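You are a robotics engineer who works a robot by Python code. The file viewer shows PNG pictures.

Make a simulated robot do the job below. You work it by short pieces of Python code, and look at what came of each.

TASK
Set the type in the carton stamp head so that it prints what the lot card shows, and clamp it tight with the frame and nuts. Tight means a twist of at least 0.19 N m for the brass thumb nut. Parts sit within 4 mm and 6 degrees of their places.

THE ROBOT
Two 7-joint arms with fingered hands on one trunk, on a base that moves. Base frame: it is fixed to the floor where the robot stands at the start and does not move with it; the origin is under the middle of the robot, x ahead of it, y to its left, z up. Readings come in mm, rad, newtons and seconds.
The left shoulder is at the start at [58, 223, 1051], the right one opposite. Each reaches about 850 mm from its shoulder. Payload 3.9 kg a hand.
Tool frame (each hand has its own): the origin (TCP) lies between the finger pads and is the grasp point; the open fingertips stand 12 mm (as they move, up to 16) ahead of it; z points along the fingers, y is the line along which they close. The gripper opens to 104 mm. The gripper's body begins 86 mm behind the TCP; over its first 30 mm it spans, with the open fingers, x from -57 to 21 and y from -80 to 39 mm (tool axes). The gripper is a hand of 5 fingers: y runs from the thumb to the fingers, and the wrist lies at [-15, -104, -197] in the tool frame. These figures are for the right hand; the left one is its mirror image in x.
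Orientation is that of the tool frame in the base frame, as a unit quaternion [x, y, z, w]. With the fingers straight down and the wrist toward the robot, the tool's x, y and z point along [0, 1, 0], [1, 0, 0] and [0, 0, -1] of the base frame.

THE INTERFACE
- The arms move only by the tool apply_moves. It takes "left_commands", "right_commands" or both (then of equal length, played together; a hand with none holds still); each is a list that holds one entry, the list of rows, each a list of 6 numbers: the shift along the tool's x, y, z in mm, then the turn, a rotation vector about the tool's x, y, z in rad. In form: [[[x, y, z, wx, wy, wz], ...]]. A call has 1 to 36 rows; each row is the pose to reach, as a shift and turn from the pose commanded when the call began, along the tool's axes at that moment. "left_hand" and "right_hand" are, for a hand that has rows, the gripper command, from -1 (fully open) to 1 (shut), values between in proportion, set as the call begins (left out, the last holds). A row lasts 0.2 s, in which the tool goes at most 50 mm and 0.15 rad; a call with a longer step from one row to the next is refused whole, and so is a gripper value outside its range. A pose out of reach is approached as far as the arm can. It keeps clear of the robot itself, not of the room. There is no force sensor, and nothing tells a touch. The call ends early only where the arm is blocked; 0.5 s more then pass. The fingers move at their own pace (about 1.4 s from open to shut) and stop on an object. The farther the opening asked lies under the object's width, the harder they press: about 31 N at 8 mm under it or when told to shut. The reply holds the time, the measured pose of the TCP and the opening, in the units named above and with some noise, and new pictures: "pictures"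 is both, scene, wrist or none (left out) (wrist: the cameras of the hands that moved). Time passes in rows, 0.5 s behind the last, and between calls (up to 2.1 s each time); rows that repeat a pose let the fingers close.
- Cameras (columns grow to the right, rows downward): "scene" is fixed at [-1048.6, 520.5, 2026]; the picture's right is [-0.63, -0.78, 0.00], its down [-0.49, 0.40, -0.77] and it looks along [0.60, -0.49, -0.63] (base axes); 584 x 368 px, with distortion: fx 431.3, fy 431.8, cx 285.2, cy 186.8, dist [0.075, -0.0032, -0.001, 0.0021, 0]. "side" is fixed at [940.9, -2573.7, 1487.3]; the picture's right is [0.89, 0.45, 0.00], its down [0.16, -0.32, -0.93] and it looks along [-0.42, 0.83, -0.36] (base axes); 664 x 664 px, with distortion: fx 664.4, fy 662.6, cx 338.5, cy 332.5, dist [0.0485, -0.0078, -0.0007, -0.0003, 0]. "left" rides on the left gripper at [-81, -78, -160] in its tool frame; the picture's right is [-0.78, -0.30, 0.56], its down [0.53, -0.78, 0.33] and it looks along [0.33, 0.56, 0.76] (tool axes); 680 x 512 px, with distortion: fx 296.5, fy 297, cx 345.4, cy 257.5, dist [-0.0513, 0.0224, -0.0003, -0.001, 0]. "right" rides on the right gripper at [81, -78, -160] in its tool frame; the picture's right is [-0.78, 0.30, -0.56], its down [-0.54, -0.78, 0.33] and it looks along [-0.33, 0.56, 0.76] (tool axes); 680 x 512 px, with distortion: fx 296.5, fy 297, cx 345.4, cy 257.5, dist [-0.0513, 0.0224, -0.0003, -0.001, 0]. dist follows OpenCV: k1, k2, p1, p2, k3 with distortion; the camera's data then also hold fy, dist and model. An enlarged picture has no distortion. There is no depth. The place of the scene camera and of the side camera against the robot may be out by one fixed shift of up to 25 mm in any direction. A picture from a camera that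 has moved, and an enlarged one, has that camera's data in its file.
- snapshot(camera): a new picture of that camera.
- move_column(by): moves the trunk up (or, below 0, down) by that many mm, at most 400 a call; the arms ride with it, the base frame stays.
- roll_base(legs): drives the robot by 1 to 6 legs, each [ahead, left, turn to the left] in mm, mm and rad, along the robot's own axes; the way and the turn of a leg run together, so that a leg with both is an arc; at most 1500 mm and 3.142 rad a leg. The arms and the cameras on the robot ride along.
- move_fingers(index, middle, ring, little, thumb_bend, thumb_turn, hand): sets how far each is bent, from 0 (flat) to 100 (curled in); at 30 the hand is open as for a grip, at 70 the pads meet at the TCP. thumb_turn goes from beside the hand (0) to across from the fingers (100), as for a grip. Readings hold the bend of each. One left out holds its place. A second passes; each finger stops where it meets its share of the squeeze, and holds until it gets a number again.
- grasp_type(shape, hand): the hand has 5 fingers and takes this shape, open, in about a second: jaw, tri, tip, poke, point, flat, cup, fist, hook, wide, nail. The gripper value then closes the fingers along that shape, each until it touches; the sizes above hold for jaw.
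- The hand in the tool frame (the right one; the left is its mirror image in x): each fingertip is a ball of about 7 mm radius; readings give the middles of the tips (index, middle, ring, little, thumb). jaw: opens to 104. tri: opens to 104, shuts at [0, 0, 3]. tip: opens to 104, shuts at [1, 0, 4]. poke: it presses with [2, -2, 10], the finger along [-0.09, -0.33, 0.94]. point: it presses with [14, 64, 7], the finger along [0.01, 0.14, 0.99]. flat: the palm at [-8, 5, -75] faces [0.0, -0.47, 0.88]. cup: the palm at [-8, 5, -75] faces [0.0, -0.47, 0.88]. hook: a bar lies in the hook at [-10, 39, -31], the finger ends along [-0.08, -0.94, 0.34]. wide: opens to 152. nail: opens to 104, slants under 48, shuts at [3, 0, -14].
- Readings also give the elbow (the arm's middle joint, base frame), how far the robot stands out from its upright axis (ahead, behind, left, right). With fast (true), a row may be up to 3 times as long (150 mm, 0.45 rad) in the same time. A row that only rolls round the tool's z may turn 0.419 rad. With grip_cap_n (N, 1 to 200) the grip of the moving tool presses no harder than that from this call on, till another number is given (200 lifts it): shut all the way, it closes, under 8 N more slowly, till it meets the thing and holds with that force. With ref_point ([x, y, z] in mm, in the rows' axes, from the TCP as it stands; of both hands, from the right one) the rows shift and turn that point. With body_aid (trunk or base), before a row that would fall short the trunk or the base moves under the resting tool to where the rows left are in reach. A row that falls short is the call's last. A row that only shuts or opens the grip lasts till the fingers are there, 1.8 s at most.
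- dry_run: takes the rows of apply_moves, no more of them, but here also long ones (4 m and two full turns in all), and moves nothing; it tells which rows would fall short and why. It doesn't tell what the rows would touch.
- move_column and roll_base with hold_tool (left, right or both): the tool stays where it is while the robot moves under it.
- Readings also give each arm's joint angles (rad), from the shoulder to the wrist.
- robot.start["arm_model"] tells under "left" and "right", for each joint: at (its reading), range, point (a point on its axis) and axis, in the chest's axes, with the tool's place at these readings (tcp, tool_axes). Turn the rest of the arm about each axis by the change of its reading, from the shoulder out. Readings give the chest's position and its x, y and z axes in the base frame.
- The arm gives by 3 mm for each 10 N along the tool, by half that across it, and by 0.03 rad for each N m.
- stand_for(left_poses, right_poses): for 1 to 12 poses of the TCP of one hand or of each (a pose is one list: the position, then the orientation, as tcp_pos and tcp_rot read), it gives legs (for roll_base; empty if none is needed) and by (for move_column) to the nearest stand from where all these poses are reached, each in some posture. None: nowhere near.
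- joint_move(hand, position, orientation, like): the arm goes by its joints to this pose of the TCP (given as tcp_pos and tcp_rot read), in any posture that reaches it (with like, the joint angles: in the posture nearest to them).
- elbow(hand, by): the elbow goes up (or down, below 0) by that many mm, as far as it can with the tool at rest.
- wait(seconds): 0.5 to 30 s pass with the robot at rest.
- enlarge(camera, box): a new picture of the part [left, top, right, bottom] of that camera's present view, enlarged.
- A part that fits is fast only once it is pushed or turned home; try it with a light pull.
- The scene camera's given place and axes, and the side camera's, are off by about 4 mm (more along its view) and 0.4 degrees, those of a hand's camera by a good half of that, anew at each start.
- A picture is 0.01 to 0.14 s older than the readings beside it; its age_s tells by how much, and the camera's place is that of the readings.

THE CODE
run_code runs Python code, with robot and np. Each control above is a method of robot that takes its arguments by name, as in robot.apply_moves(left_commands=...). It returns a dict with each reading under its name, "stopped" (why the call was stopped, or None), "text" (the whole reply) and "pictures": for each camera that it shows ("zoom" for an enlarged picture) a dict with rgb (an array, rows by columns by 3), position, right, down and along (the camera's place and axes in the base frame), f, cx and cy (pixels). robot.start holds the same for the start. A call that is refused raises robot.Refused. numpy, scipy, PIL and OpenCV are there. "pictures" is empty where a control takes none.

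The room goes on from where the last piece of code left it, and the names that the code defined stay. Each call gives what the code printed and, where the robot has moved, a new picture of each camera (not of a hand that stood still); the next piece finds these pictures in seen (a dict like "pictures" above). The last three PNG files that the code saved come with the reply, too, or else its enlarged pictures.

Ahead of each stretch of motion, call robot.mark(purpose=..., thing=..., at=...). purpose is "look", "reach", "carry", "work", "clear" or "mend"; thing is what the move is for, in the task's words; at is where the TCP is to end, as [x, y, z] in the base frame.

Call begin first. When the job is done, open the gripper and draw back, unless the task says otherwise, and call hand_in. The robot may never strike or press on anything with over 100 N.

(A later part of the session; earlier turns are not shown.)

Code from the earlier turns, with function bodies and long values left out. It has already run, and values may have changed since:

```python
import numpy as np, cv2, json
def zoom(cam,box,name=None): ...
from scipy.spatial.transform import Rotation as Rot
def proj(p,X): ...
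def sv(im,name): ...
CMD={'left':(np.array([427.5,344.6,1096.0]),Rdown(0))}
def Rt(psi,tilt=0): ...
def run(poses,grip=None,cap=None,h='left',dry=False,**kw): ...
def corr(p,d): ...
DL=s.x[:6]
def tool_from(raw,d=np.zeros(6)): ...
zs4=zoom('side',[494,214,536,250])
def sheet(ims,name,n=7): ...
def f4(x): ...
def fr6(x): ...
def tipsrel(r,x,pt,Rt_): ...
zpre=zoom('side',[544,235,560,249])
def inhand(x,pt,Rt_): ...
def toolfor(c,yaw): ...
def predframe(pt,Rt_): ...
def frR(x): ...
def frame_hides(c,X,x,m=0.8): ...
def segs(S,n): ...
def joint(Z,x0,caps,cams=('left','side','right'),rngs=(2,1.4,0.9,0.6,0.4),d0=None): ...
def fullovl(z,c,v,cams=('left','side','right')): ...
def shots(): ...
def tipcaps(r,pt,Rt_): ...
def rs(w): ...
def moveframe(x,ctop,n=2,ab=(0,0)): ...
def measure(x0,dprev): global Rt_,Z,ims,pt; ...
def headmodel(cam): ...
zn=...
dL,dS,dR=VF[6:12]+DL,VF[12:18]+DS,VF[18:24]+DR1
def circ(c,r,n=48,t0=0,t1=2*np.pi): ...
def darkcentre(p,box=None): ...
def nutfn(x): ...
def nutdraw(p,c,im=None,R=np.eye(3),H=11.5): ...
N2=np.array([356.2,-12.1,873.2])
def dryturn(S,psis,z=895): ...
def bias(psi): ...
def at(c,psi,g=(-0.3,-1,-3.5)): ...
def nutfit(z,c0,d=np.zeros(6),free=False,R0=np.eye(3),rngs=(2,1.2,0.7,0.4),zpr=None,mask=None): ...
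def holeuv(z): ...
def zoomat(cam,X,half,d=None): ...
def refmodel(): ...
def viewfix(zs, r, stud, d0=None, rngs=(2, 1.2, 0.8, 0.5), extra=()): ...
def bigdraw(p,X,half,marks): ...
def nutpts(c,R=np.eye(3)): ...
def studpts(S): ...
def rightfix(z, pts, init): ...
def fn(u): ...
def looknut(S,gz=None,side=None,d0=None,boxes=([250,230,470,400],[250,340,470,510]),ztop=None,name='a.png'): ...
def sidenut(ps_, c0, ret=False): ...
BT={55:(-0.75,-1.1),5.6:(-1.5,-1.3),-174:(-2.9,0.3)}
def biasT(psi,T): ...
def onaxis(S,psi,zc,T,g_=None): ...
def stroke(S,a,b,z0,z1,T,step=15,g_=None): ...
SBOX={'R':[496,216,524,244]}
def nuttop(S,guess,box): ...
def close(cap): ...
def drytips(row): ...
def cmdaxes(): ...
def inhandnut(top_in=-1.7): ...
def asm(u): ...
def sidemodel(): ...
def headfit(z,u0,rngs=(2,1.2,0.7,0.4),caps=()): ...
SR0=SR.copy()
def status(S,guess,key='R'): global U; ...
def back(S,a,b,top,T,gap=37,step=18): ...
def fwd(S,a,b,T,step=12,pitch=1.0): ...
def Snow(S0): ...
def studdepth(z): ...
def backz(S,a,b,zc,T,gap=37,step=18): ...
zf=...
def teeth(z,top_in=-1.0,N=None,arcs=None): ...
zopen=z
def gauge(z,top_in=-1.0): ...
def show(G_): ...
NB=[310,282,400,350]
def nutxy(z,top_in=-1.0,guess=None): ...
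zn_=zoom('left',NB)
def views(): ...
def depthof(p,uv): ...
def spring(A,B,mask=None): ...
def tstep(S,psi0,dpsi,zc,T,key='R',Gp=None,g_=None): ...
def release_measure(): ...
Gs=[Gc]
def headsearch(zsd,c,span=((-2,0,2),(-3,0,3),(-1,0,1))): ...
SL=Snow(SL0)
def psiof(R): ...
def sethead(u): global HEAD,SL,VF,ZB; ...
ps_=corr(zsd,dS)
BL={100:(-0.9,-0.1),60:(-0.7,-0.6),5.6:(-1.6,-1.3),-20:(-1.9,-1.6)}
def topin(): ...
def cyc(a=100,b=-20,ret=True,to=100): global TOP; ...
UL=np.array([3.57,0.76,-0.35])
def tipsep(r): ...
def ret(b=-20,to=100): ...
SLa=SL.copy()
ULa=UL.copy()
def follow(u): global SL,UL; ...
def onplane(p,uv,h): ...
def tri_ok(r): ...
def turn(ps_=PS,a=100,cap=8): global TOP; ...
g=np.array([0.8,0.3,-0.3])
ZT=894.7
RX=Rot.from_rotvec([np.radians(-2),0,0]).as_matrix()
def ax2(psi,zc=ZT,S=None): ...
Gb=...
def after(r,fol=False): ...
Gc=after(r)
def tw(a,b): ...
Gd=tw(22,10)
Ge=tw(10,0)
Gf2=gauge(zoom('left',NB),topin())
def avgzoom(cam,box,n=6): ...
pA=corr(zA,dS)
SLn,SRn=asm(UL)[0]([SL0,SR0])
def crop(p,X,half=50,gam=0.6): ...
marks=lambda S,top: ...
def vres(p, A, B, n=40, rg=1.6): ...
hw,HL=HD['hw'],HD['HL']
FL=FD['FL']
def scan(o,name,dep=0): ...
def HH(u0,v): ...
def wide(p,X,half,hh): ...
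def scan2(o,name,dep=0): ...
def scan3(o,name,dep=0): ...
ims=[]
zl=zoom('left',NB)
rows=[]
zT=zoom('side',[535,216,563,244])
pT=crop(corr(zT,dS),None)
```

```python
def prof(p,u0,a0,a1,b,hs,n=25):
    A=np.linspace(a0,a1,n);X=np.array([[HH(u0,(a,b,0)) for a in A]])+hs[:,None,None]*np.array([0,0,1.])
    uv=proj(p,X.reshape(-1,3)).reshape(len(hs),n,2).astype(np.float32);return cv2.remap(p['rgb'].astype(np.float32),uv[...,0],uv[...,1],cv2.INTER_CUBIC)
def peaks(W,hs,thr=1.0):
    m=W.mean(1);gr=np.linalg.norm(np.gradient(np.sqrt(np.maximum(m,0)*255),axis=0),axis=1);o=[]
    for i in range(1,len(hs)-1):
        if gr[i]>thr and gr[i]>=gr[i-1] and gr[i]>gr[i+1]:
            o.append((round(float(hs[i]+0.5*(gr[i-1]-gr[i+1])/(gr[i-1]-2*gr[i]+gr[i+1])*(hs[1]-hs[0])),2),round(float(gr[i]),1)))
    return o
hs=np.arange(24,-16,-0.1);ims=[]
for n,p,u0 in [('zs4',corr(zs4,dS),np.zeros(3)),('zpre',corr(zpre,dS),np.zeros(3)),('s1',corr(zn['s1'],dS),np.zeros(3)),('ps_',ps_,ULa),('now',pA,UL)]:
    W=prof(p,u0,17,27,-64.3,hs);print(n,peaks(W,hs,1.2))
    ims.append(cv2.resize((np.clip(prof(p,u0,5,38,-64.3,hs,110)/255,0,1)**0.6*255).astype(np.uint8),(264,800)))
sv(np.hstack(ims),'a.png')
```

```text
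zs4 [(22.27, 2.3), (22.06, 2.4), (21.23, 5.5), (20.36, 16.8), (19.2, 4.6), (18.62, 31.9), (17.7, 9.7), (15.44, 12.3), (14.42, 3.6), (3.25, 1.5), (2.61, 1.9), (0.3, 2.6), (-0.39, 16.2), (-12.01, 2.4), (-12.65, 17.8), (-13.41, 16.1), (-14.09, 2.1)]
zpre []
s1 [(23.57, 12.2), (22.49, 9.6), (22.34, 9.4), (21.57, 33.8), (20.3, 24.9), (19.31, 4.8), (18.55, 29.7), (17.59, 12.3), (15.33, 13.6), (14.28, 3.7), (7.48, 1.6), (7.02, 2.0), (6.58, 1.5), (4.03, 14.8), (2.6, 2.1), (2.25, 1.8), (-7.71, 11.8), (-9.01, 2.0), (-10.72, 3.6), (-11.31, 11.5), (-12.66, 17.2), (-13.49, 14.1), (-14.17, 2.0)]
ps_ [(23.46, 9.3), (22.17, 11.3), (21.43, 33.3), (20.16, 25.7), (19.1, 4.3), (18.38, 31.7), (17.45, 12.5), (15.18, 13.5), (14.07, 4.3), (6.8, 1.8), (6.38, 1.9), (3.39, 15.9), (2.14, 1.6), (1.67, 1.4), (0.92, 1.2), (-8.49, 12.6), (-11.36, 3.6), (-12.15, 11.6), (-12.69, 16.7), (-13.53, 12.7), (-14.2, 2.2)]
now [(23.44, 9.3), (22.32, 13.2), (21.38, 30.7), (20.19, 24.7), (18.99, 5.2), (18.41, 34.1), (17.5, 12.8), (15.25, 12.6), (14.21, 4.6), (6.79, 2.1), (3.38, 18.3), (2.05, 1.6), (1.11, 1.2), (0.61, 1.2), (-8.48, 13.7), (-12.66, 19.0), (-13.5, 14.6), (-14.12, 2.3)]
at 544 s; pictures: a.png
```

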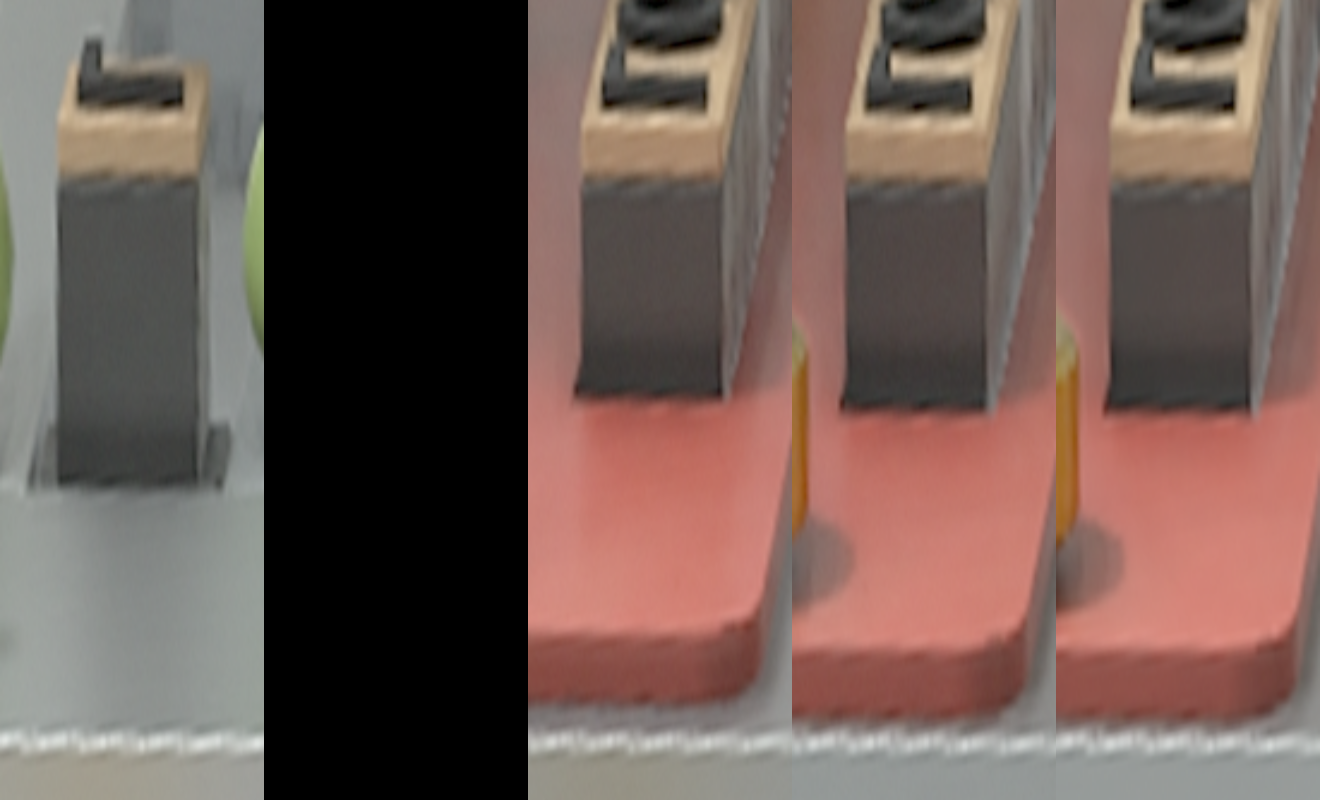

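```python
def rect(p,C,w=17,h0=-17,h1=4,k=19):
    v=C-p['position'];v[2]=0;v/=np.linalg.norm(v);rt=np.array([v[1],-v[0],0])
    xs=np.arange(-w,w,1/k);hs=np.arange(h1,h0,-1/k);X=C+xs[None,:,None]*rt+hs[:,None,None]*np.array([0,0,1.])
    uv=proj(p,X.reshape(-1,3)).reshape(len(hs),len(xs),2).astype(np.float32);return cv2.remap(p['rgb'].astype(np.float32),uv[...,0],uv[...,1],cv2.INTER_CUBIC),xs,hs
ims=[]
for n,p,C in [('N2 table',corr(zn['s3'],dS),N2.copy()),('left, free',ps_,np.r_[SLa[:2]*0+[353.74,303.1],900.4]),('right now',pA,np.r_[SRn[:2],896.6]),('left now',pA,np.r_[SLn[:2],897.05])]:
    W,xs,hs=rect(p,C);m=np.abs(xs+1.5)<2.0
    print(n,[(a,b) for a,b in peaks(W[:,m],hs,0.5)])
    im=(np.clip(W/255*1.25,0,1)**0.55*255).astype(np.uint8)
    for h in range(-16,4,2): y=int((4-h)*19);im[y,:14]=255
    ims.append(im)
sheet(ims,'a.png',n=2)
```

```text
N2 table [(2.27, 2.7), (1.27, 2.3), (0.52, 10.9), (-0.69, 11.1), (-1.57, 1.5), (-2.57, 2.5), (-2.78, 2.5), (-3.05, 2.3), (-3.81, 3.1), (-4.03, 2.7), (-10.63, 0.8), (-12.06, 5.1), (-12.89, 0.5), (-13.2, 0.7), (-14.03, 3.4), (-14.83, 1.4), (-15.34, 2.7), (-16.67, 0.6)]
left, free [(3.26, 1.0), (2.55, 1.1), (2.31, 0.9), (2.05, 0.7), (1.61, 1.1), (0.68, 10.1), (-0.15, 9.2), (-0.35, 7.7), (-1.81, 4.3), (-2.04, 4.2), (-2.32, 3.1), (-2.96, 0.8), (-3.29, 0.7), (-10.97, 1.1), (-11.31, 0.5), (-12.01, 3.7), (-12.14, 3.7), (-13.38, 5.7), (-13.53, 5.8), (-14.33, 2.0), (-14.73, 1.4), (-15.01, 1.3), (-15.51, 2.5), (-16.09, 2.6), (-16.26, 2.8), (-16.89, 1.5)]
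right now [(3.5, 0.7), (2.99, 1.2), (2.19, 4.4), (1.17, 1.3), (0.89, 2.3), (0.7, 2.3), (0.34, 3.0), (0.07, 8.5), (-0.88, 8.8), (-1.13, 6.0), (-1.39, 3.4), (-1.81, 0.9), (-2.39, 2.8), (-3.49, 0.8), (-3.74, 1.7), (-3.96, 1.9), (-10.17, 0.7), (-11.06, 1.8), (-11.79, 9.8), (-12.43, 1.1), (-12.77, 2.9), (-13.03, 2.2), (-13.39, 2.1), (-14.34, 6.9), (-14.61, 7.1), (-16.04, 5.0)]
left now [(2.91, 0.9), (2.23, 6.7), (1.3, 2.7), (1.09, 3.6), (0.57, 2.4), (0.32, 2.4), (-0.02, 1.6), (-0.32, 2.1), (-0.8, 1.6), (-1.96, 4.9), (-2.14, 5.2), (-2.68, 1.1), (-2.99, 1.4), (-3.31, 1.4), (-3.73, 0.6), (-9.8, 0.6), (-10.22, 0.7), (-10.82, 0.9), (-11.81, 4.5), (-11.98, 4.7), (-12.37, 1.9), (-12.92, 3.4), (-13.12, 6.7), (-13.36, 5.1), (-14.79, 2.2), (-14.99, 2.0), (-15.54, 1.0), (-16.69, 0.5)]
at 544 s; pictures: a.png
```

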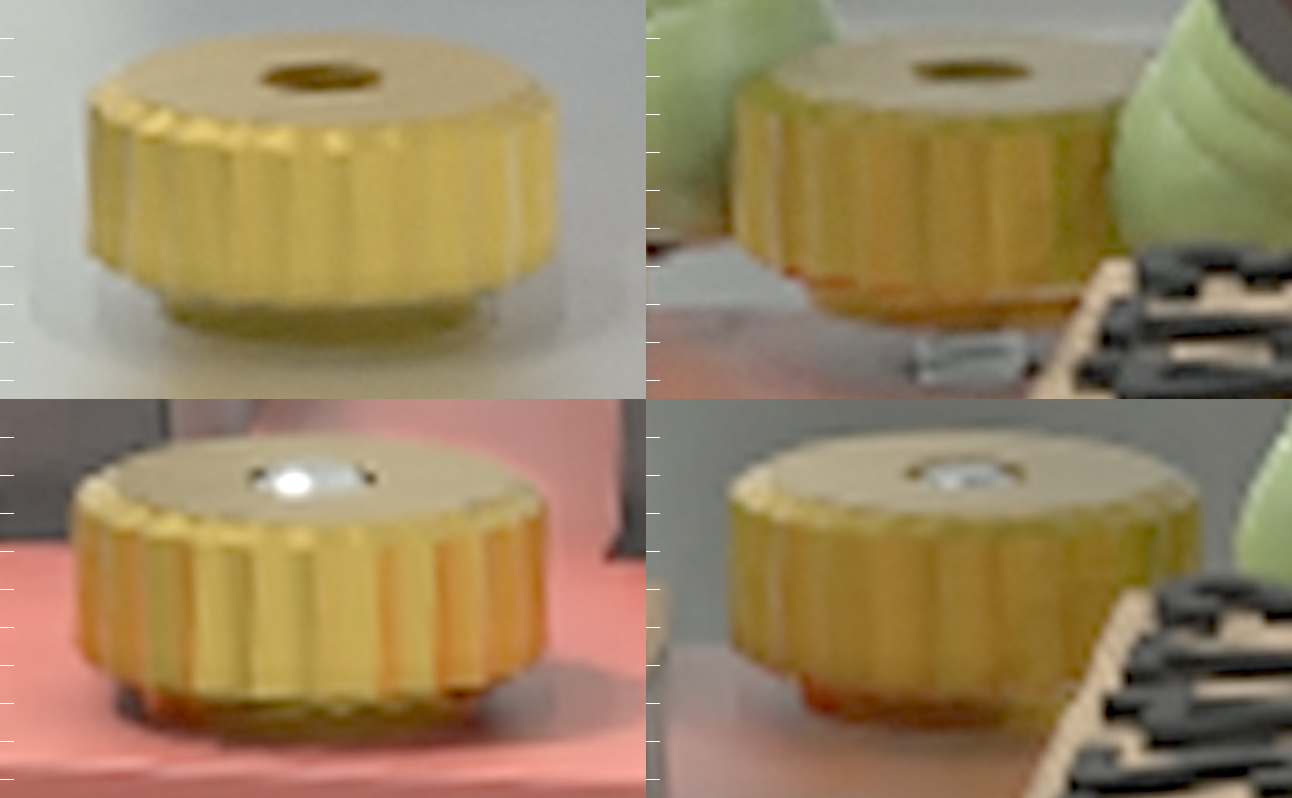

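```python
z1=zoom('left',[365,200,495,298]);z2=zoom('left',[390,255,520,353]);z3_=zoom('left',[470,100,600,198]);z4=zoom('left',[520,135,650,233])
ga=lambda z:(np.clip(z['rgb']/255*1.15,0,1)**0.7*255).astype(np.uint8)
sheet([ga(z) for z in (z1,z2,z3_,z4)],'a.png',n=2)
sv(cv2.resize(crop(pA,None)['rgb'][185:370,170:520],None,fx=3.8,fy=3.8,interpolation=cv2.INTER_CUBIC),'b.png')
```

```text
at 544 s; pictures: a.png, b.png
```

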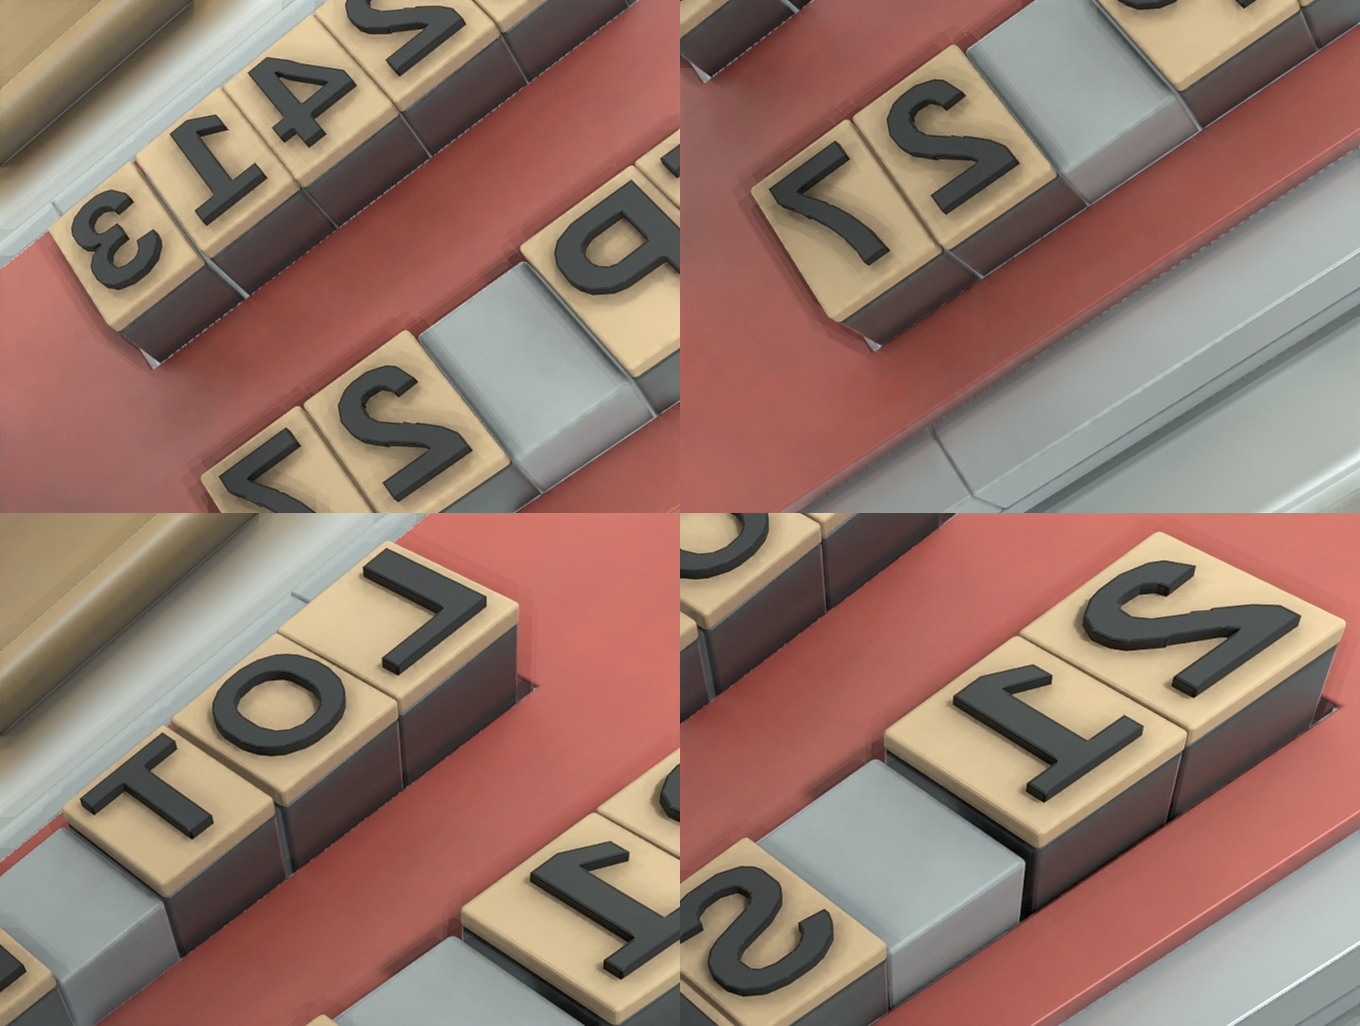

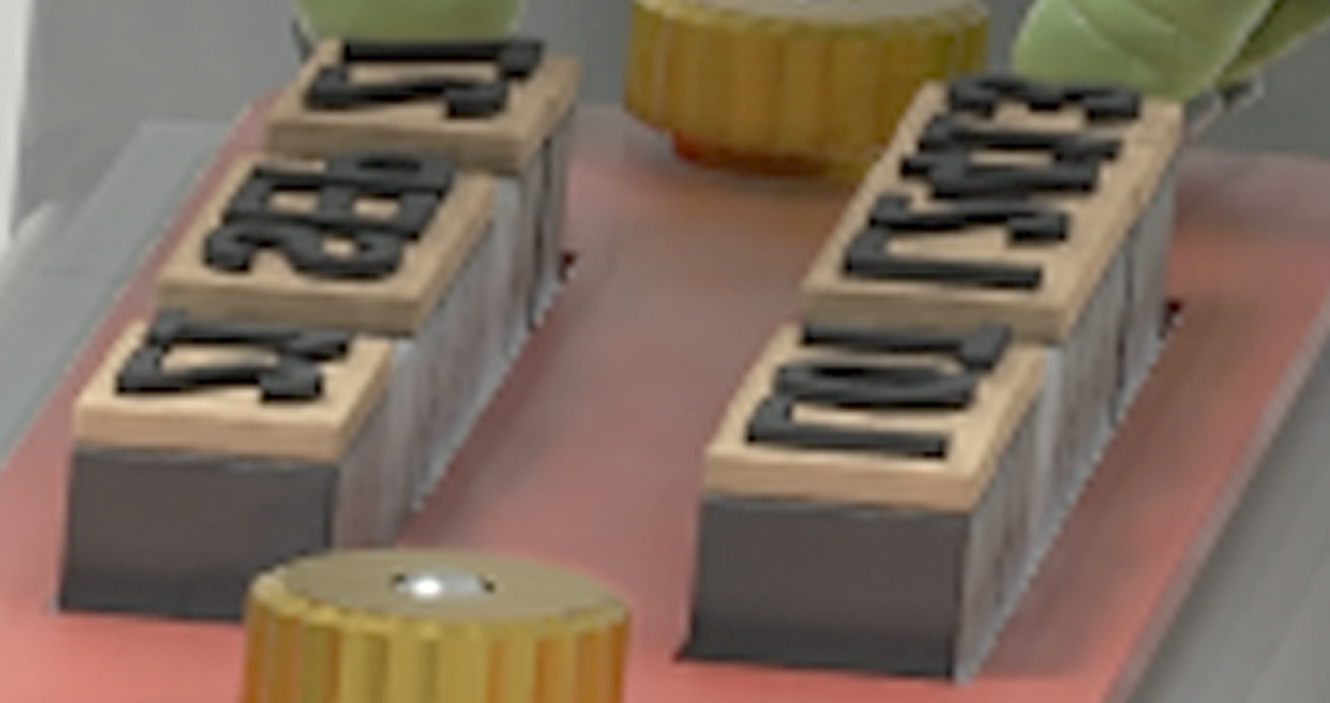

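```python
def farmeas(z):
    p=corr(z,dS);E={'fFarR':((26,FL,4.13),(33,FL,4.13)),'fCorner':((34,FL-0.3,4.13),(36,FL-1.0,4.13)),'fFarL':((-16,FL,4.13),(-13,FL,4.13)),'hFar':((43,HL,0),(hw-1,HL,0)),'fNearTop':((-30,-FL,3.0),(30,-FL,3.0)),'hNear':((-40,-HL,-0.2),(40,-HL,-0.2))}
    return {k:vres(p,HH(UL,a),HH(UL,b),rg=1.3)[0] for k,(a,b) in E.items()}
zA0=avgzoom('side',SBOX['R'],4);hA0=zoom('left',[300,270,420,390]);print(farmeas(zA0))
robot.mark(purpose='work',thing='red frame (press its left end home)',at=[float(SL[0]),float(SL[1]),894.0])
p0,R0=CMD['left'];PUP=p0.copy()
r=run([(p0+[0,0,-dz],R0) for dz in (2,4.5,7,9)]);print(r['left_fingertips'])
zA1=avgzoom('side',SBOX['R'],4);hA1=zoom('left',[300,270,420,390]);print(farmeas(zA1))
print(show(gauge(zoom('left',NB),-2.0)))
c=lambda z:cv2.resize(crop(z,None)['rgb'][160:290,190:560],None,fx=3.6,fy=3.6,interpolation=cv2.INTER_CUBIC)
sv(np.vstack([c(zA0),c(zA1)]),'a.png');sheet([hA0['rgb'],hA1['rgb']],'b.png',n=2)
```

```text
{'fFarR': -0.14, 'fCorner': -0.22, 'fFarL': -0.15, 'hFar': -0.49, 'fNearTop': -0.03, 'hNear': 0.1}
t 545.3 tcp [347.4 292.2 896.7] err [ 0.16 -2.86 11.  ] deg [-0.16  0.06 -0.16] gap 39.1 elb [99.2, 533.5, 1237.3]  
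[[-7.9, 24.6, 4.5], [8.9, 25.8, 3.7], [24.6, -6.9, -55.3], [36.3, -8.5, -61.7], [0.5, -25.7, 1.6]]
{'fFarR': -0.18, 'fCorner': -0.24, 'fFarL': -0.17, 'hFar': -0.54, 'fNearTop': -0.03, 'hNear': -0.0}
{'ph': 5.61, 'amp': 18.3, 'tip': 0.18, 'ih': array([ 2.09,  0.53, -2.  ]), 'fit': {'n': 105, 'med': 0.028, 'inl': 1.0}}
at 545 s; pictures: scene, side, a.png, b.png
```

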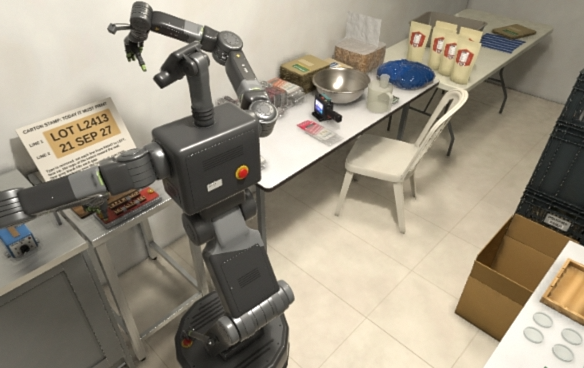

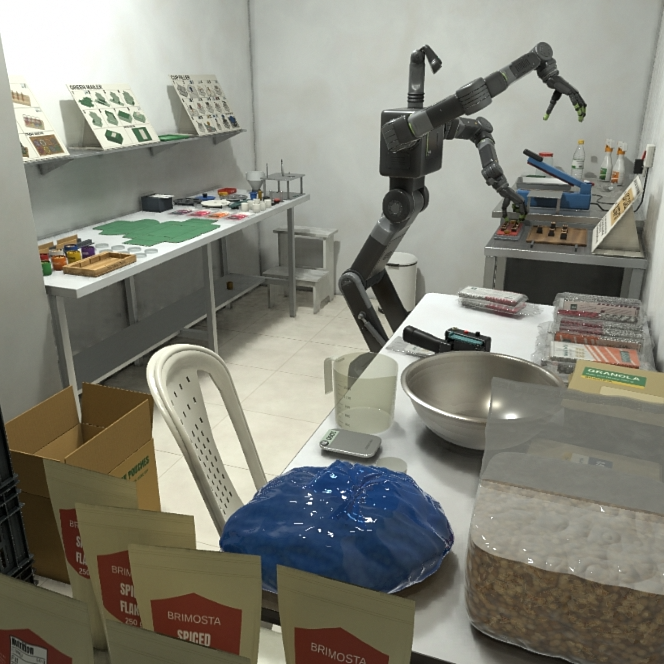

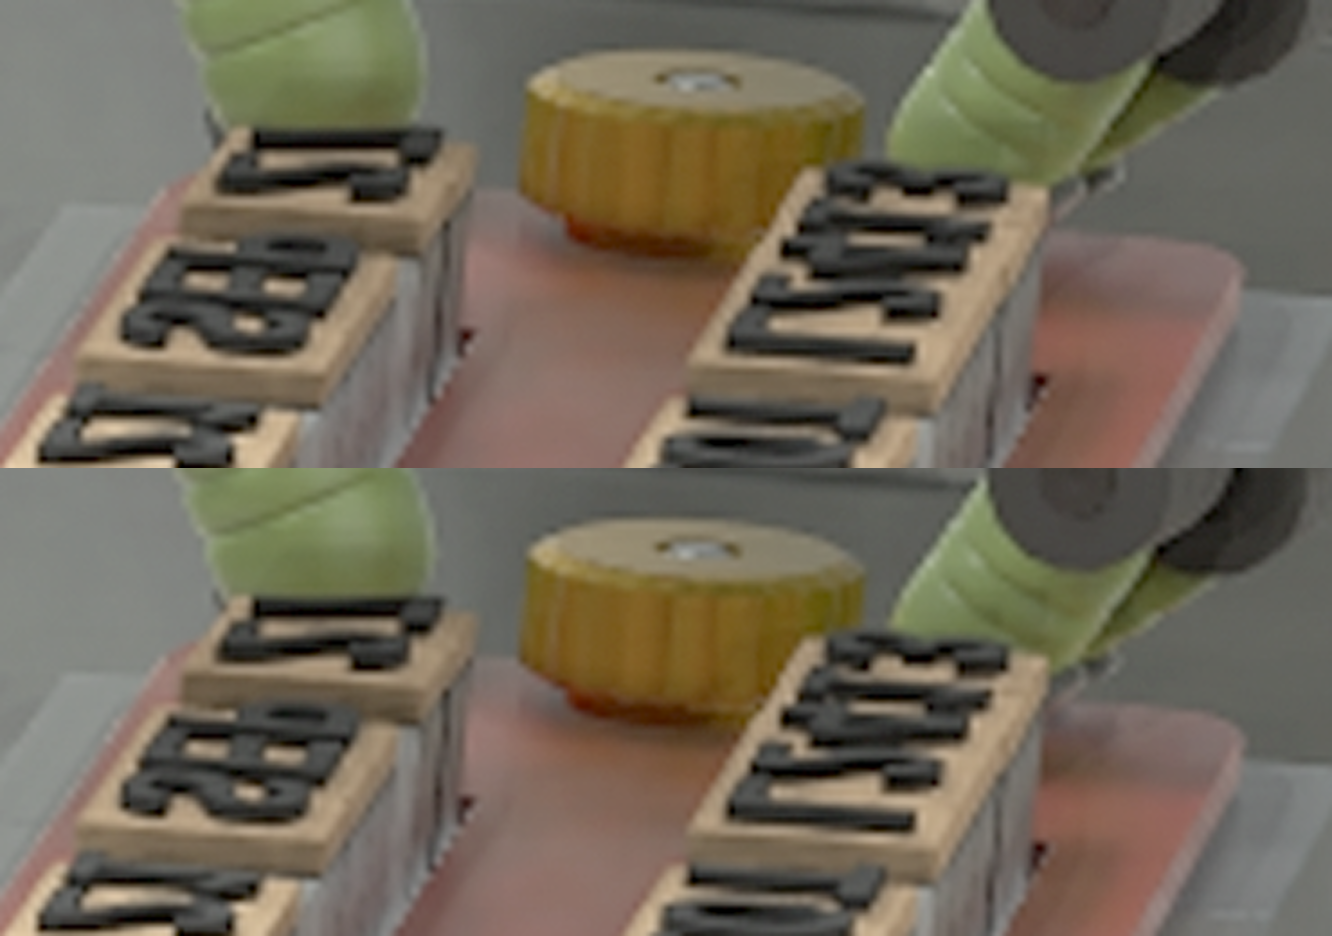

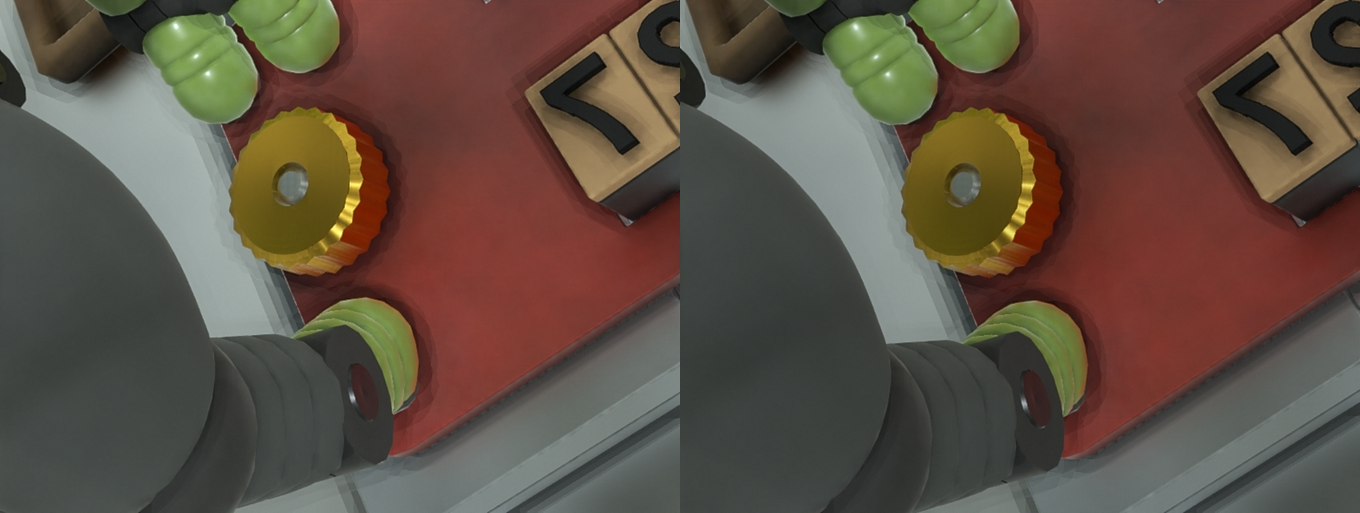

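```python
p0,R0=CMD['left']
r=run([(PUP+[0,0,-4],R0),(PUP+[0,0,0.6],R0)])
zA2=avgzoom('side',SBOX['R'],6);print(farmeas(zA2))
# type heights: near top edges of the caps that show behind the blanks, far top edges of the last caps; old picture and now
for n,p,u0 in [('before',corr(zn['s1'],dS),np.zeros(3)),('before4',corr(zn['s4'],dS),np.zeros(3)),('ps_',ps_,ULa),('now',corr(zA2,dS),UL)]:
    o={}
    for k,(a,b) in {'L':(21,-63),'L2':(21,-7),'3far':(21,63),'2':(-21,-63),'S':(-21,-21),'2b':(-21,35),'7far':(-21,63)}.items():
        hs=np.arange(19.5,13,-0.1) if 'far' not in k else np.arange(20,16,-0.1)
        W=prof(p,u0,a+(5.5 if 'far' in k else -4),a+(8 if 'far' in k else 4),b,hs)
        y=(W[...,0]-W[...,2]).mean(1);gr=np.gradient(y)
        if 'far' in k: w=np.clip(gr,0,None)**2
        else: w=np.clip(-gr,0,None)**2*(hs<17)
        o[k]=round(float((w*hs).sum()/w.sum()),2)
    print(n,o)
ims=[]
for n,p,u0 in [('before',corr(zn['s1'],dS),np.zeros(3)),('now',corr(zA2,dS),UL)]:
    ims.append(wide(crop(p,None),HH(u0,(5,50,10)),185,480))
sv(np.vstack(ims),'a.png')
```

```text
t 546.2 tcp [346.3 293.6 897.8] err [-0.94 -1.46  2.5 ] deg [-0.16  0.06 -0.  ] gap 34.7 elb [97.8, 537.6, 1240.3]  
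{'fFarR': -0.08, 'fCorner': -0.17, 'fFarL': -0.1, 'hFar': -0.49, 'fNearTop': 0.04, 'hNear': 0.07}
before {'L': 14.99, 'L2': 15.41, '3far': 17.81, '2': 15.15, 'S': 15.41, '2b': 16.13, '7far': 17.87}
before4 {'L': 15.0, 'L2': 15.45, '3far': 17.82, '2': 15.18, 'S': 15.42, '2b': 16.15, '7far': 17.88}
ps_ {'L': 14.86, 'L2': 15.48, '3far': 17.74, '2': 15.02, 'S': 15.34, '2b': 16.21, '7far': 17.86}
now {'L': 14.94, 'L2': 15.44, '3far': 17.8, '2': 15.08, 'S': 15.38, '2b': 16.37, '7far': 17.71}
at 546 s; pictures: scene, left, side, a.png
```

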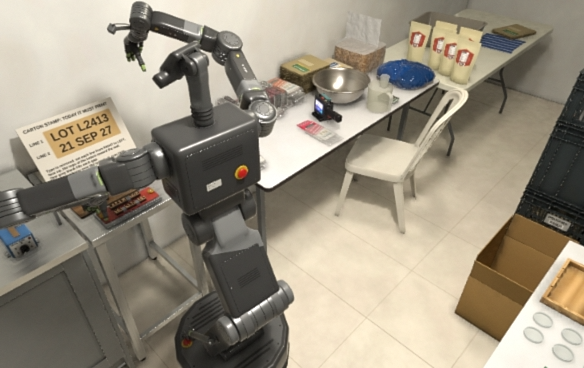

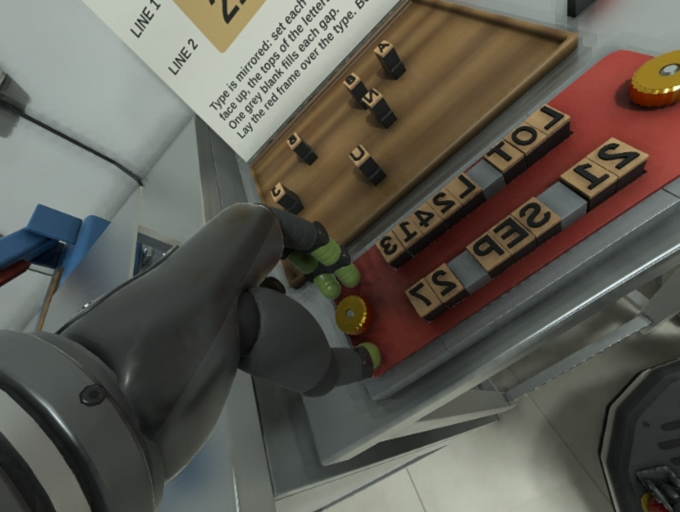

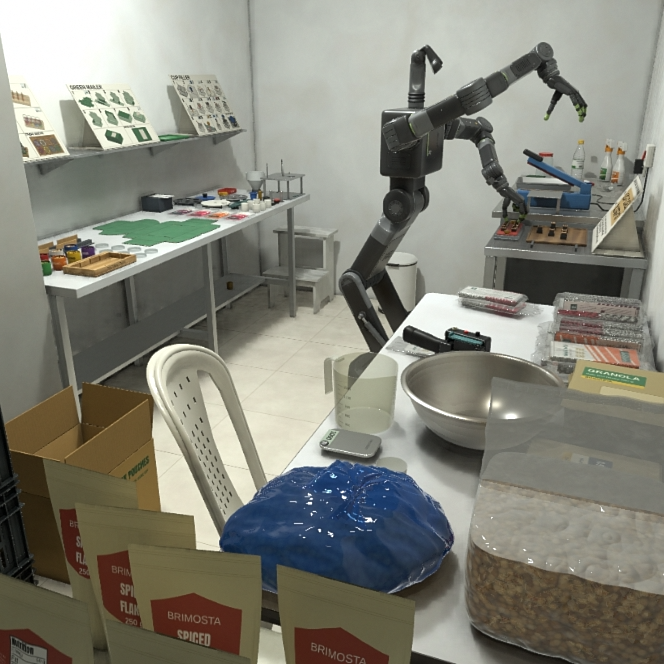

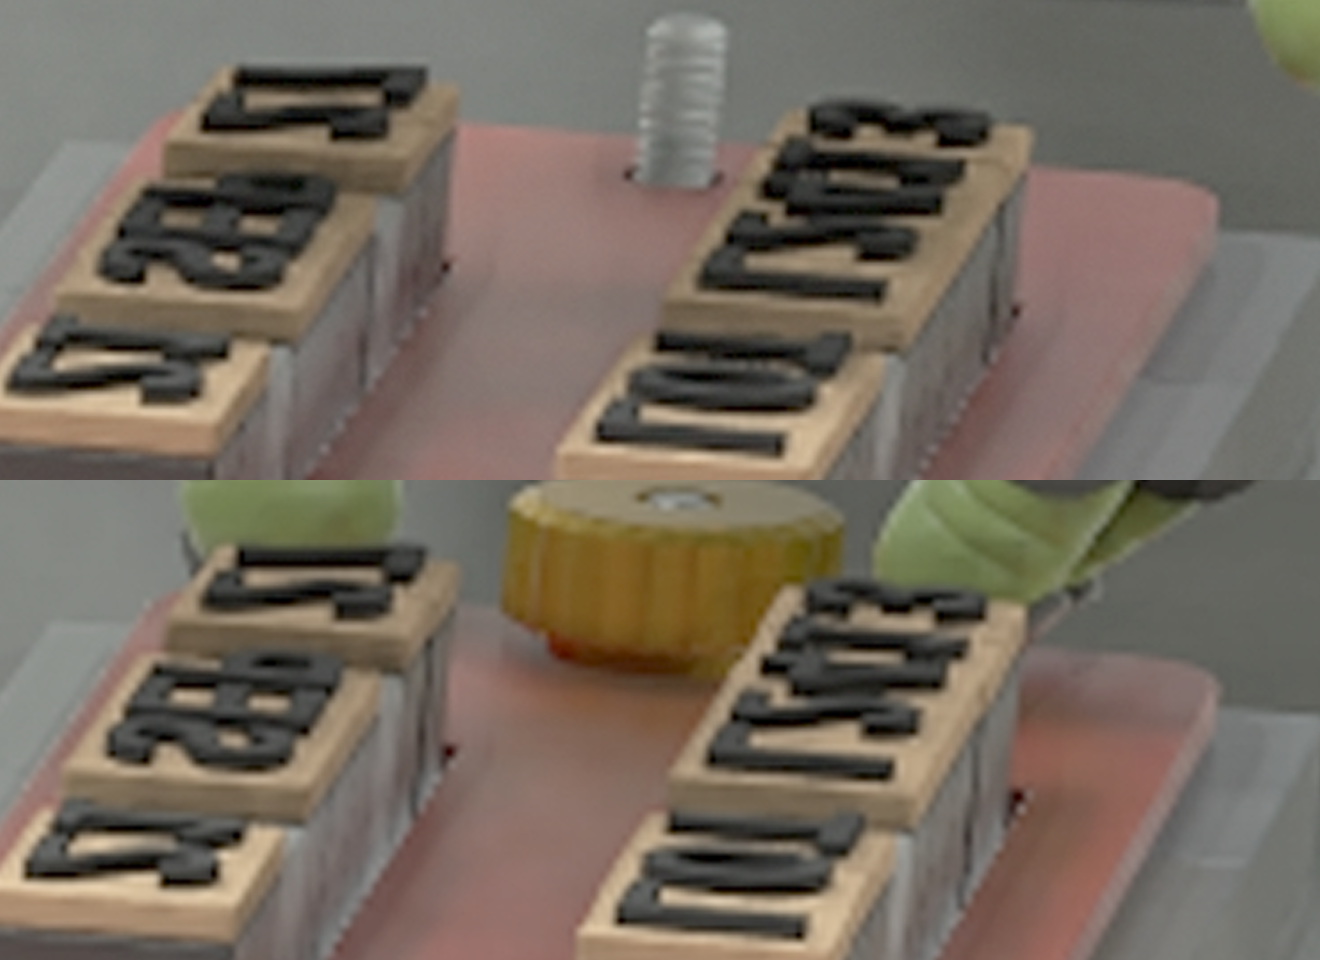

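```python
def ax2(psi,zc=None,S=None,T=None):
    R=Rt(psi)@RX;S=SL if S is None else S;T=BL if T is None else T;return np.r_[S[:2]-(R@g)[:2]-biasT(psi,T),ZT if zc is None else zc],R
SR=asm(UL)[0](SR0);print(SR,SL);g=np.array([0.8,0.3,-0.3]);ZR=894.2
robot.mark(purpose='mend',thing='first brass thumb nut (slacken, to level the frame)',at=[float(SR[0]),float(SR[1]),896.5])
p0,R0=CMD['left'];pe,Re=ax2(-15,ZR,SR,BT)
W=[(0,902),(0.01,911),(0.08,917),(0.24,919),(0.44,919),(0.64,919),(0.82,918),(0.94,916),(0.995,912),(1,906)]
ps=[(np.r_[p0[:2]+(pe[:2]-p0[:2])*t,h],Rt(-15*t)@RX) for t,h in W];assert run(ps,dry=True).startswith('every')
r=run(ps)
def hover(top):
    z=zoom('left',[305,275,415,358]);pt,Rt_=tool_from(z);zin=CMD['left'][0][2]+2.3-top
    x,q,im=nutfit(z,pt+Rt_@np.r_[g[:2],zin]+[0,0,0],rngs=(3,2,1,0.5));c=corr(z,DL)['position'];h=pt[2]-zin;x=c+(x-c)*(h-c[2])/(x[2]-c[2])
    e=(x-pt)[:2]-(Rt_@g)[:2];print(q,'nut off the axis by',e.round(2));return e,im
e,im=hover(896.55);sv(im,'a.png')
```

```text
[369.1   91.93 897.2 ] [346.68 293.97 897.2 ]
t 548.7 tcp [370.9  90.9 909.4] err [ 0.74 -1.48  3.4 ] deg [ 0.01 -0.05 -0.11] gap 37.8 elb [260.5, 417.8, 1197.7]  
{'n': 79, 'med': 0.121, 'inl': 0.65} nut off the axis by [-0.38  1.29]
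at 549 s; pictures: scene, left, side, a.png
```

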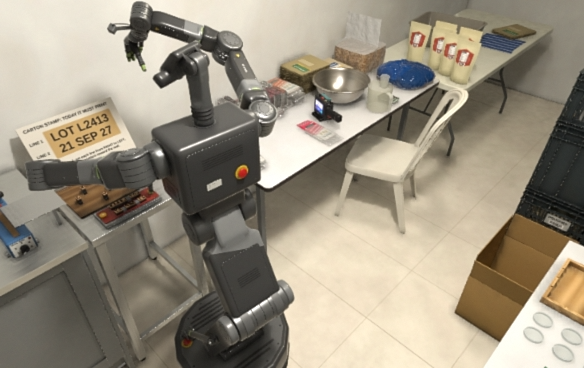

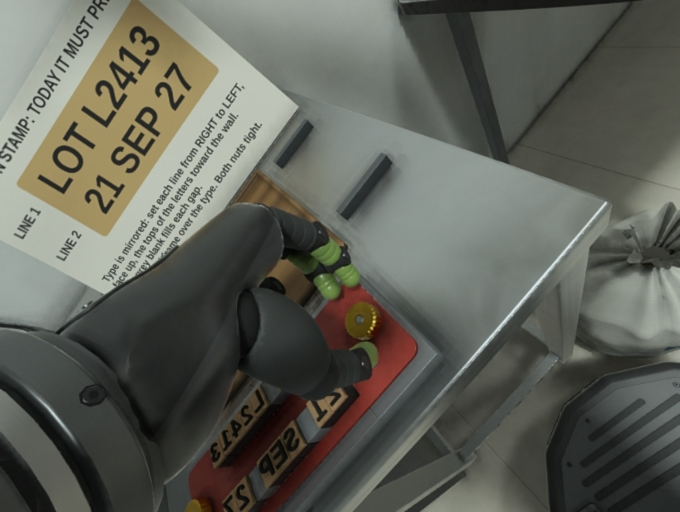

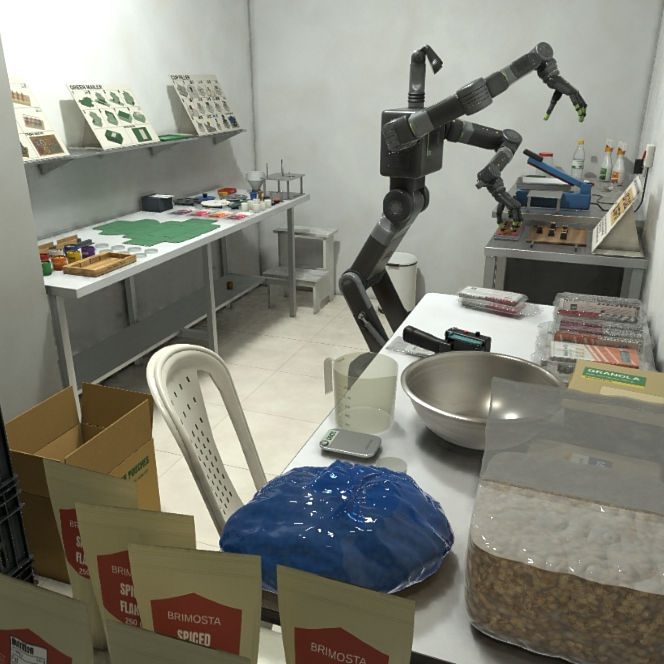

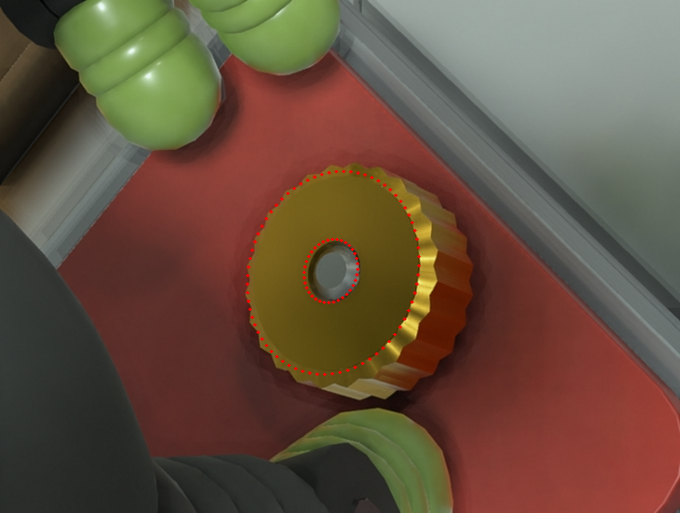

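```python
SR[:2]+=[-0.4,0.8];TOP=896.55
r=run([ax2(-15,zc,SR,BT) for zc in (900,896,ZR)])
Gb=gauge(zoom('left',NB),topin());print(show(Gb))
e=(CMD['left'][1]@np.r_[Gb['ih'][:2]-g[:2],0])[:2];print(e)
if np.linalg.norm(e)>0.4: SR[:2]+=e
V0=views();sethead(UL);follow(UL)
r=run([ax2(-15,ZR,SR,BT)]*2,grip=1,cap=200);Gc=after(r)
sheet([Gb['im'],Gc['im']],'a.png',n=2)
```

```text
t 549.6 tcp [370.5  90.2 897.8] err [ 0.74 -2.98  3.6 ] deg [ 0.01 -0.05 -0.04] gap 37.8 elb [259.6, 418.2, 1190.3]  
{'ph': 13.42, 'amp': 17.7, 'tip': 0.75, 'ih': array([ 1.08,  0.08, -0.05]), 'fit': {'n': 109, 'med': 0.05, 'inl': 1.0}}
[-0.14  0.33]
t 551.5 tcp [368.9  92.3 896.9] err [-0.86 -0.88  2.7 ] deg [ 0.01 -0.05 -0.11] gap 15.4 elb [259.6, 418.2, 1190.3]  
  ph 11.88 amp 4.4 tip 0.65 ih [0.2  1.66 0.01] head [-1.8  -8.5   0.69] tips [-8.8, 15.2, 3.6] [12.0, 13.3, 2.8] [-0.1, -14.6, 1.7]
at 552 s; pictures: scene, left, side, a.png
```

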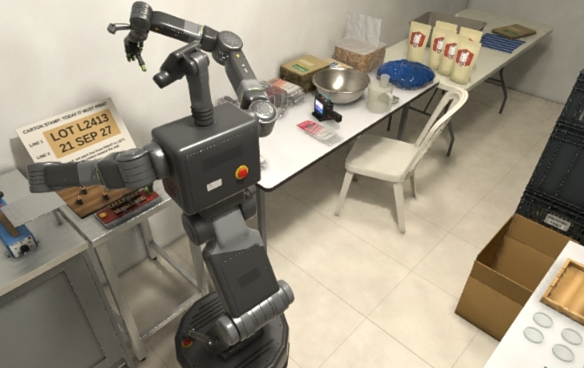

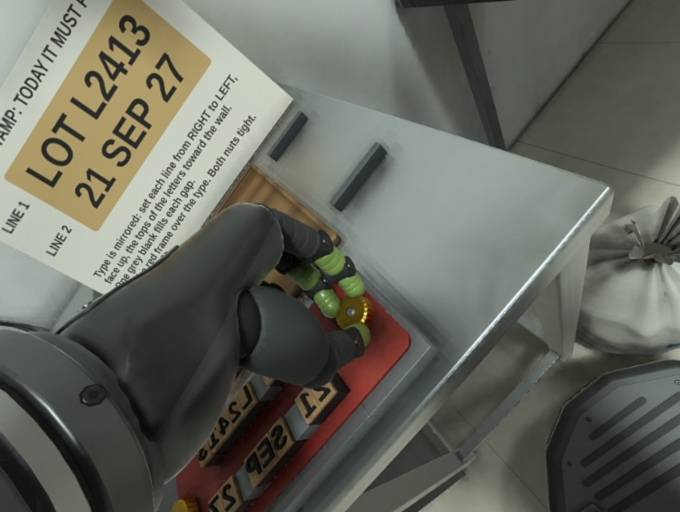

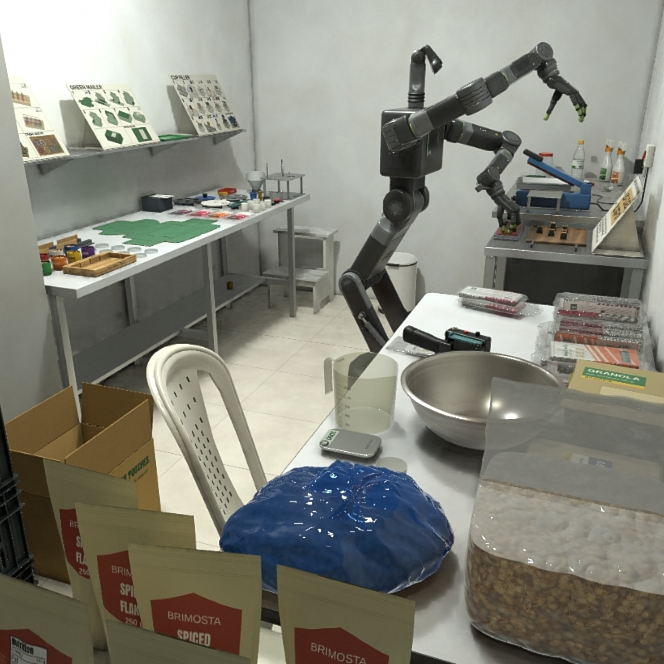

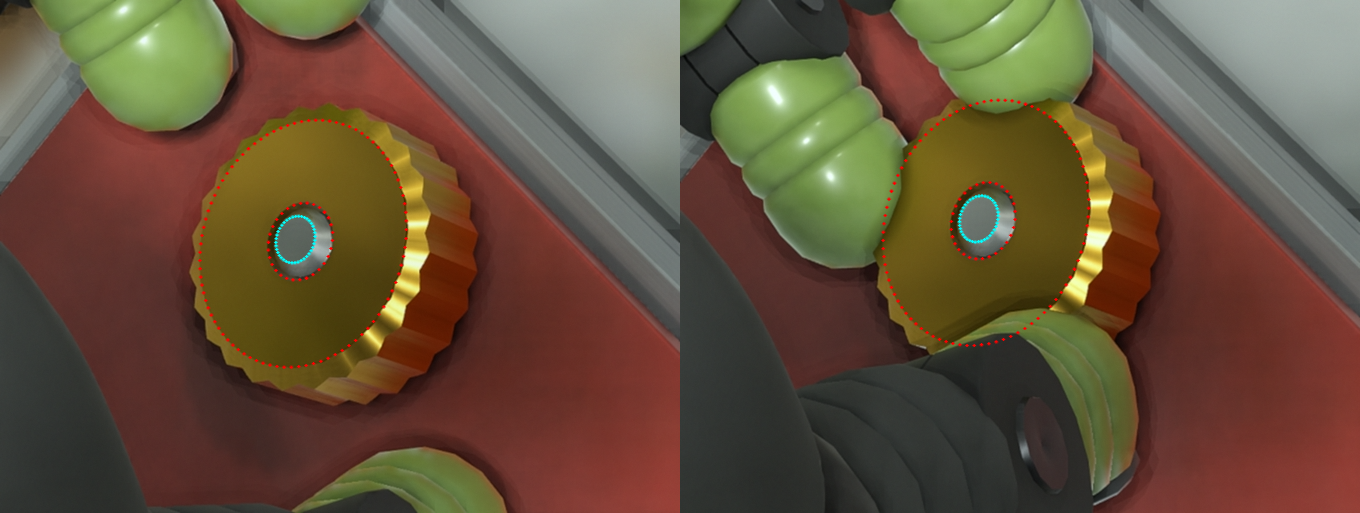

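```python
def twR(a,b,fr=(0.3,0.7,1)):
    r=run([ax2(a+(b-a)*f,ZR,SR,BT) for f in fr]);G_=after(r);G_['z']=zoom('left',NB)
    pt,R_=tool_from(G_['z']);print('  twist reading',np.degrees(Rot.from_matrix(R_@CMD['left'][1].T).as_rotvec()).round(2),farmeas(G_['side']));return G_
H1=twR(-15,-5);H2=twR(-5,5)
rows=[]
for G_,psi in [(Gb,-15),(Gc,-15),(H1,-5),(H2,5)]:
    sh=int(round((psi+15)*5));row=np.zeros((45,420,3),np.uint8);row[:,sh:sh+300]=G_['W'];rows+=[cv2.resize(row,None,fx=3,fy=2,interpolation=cv2.INTER_CUBIC),np.zeros((6,1260,3),np.uint8)]
sv(np.vstack(rows),'a.png');sheet([H1['im'],H2['im']],'b.png',n=2)
```

```text
t 552.7 tcp [368.5  92.8 897.7] err [-1.37 -0.38  3.5 ] deg [ 0.08 -0.11 -0.03] gap 14.1 elb [268.9, 402.7, 1181.4]  
  ph 13.29 amp 8.0 tip 0.65 ih [ 0.04  1.02 -0.01] head [-1.8  -8.41  0.7 ] tips [-8.8, 15.2, 3.6] [9.9, 13.6, 2.7] [3.0, -13.3, 2.5]
  twist reading [ 0.05 -0.12 -0.03] {'fFarR': -0.25, 'fCorner': -0.18, 'fFarL': -0.17, 'hFar': -0.45, 'fNearTop': -0.14, 'hNear': 0.01}
t 553.5 tcp [369.4  90.1 896.6] err [-0.58 -3.1   2.4 ] deg [ 0.09 -0.1  -0.38] gap 13.6 elb [271.9, 389.3, 1166.9]  
  ph 14.74 amp 11.0 tip 0.61 ih [ 1.1   0.89 -0.01] head [-1.84 -8.25  0.69] tips [-8.6, 14.7, 2.7] [10.0, 15.0, 3.9] [4.7, -14.1, 2.0]
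  twist reading [ 0.04 -0.17 -0.36] {'fFarR': -0.19, 'fCorner': -0.17, 'fFarL': -0.1, 'hFar': -0.5, 'fNearTop': -0.12, 'hNear': 0.03}
at 554 s; pictures: scene, left, side, a.png, b.png
```

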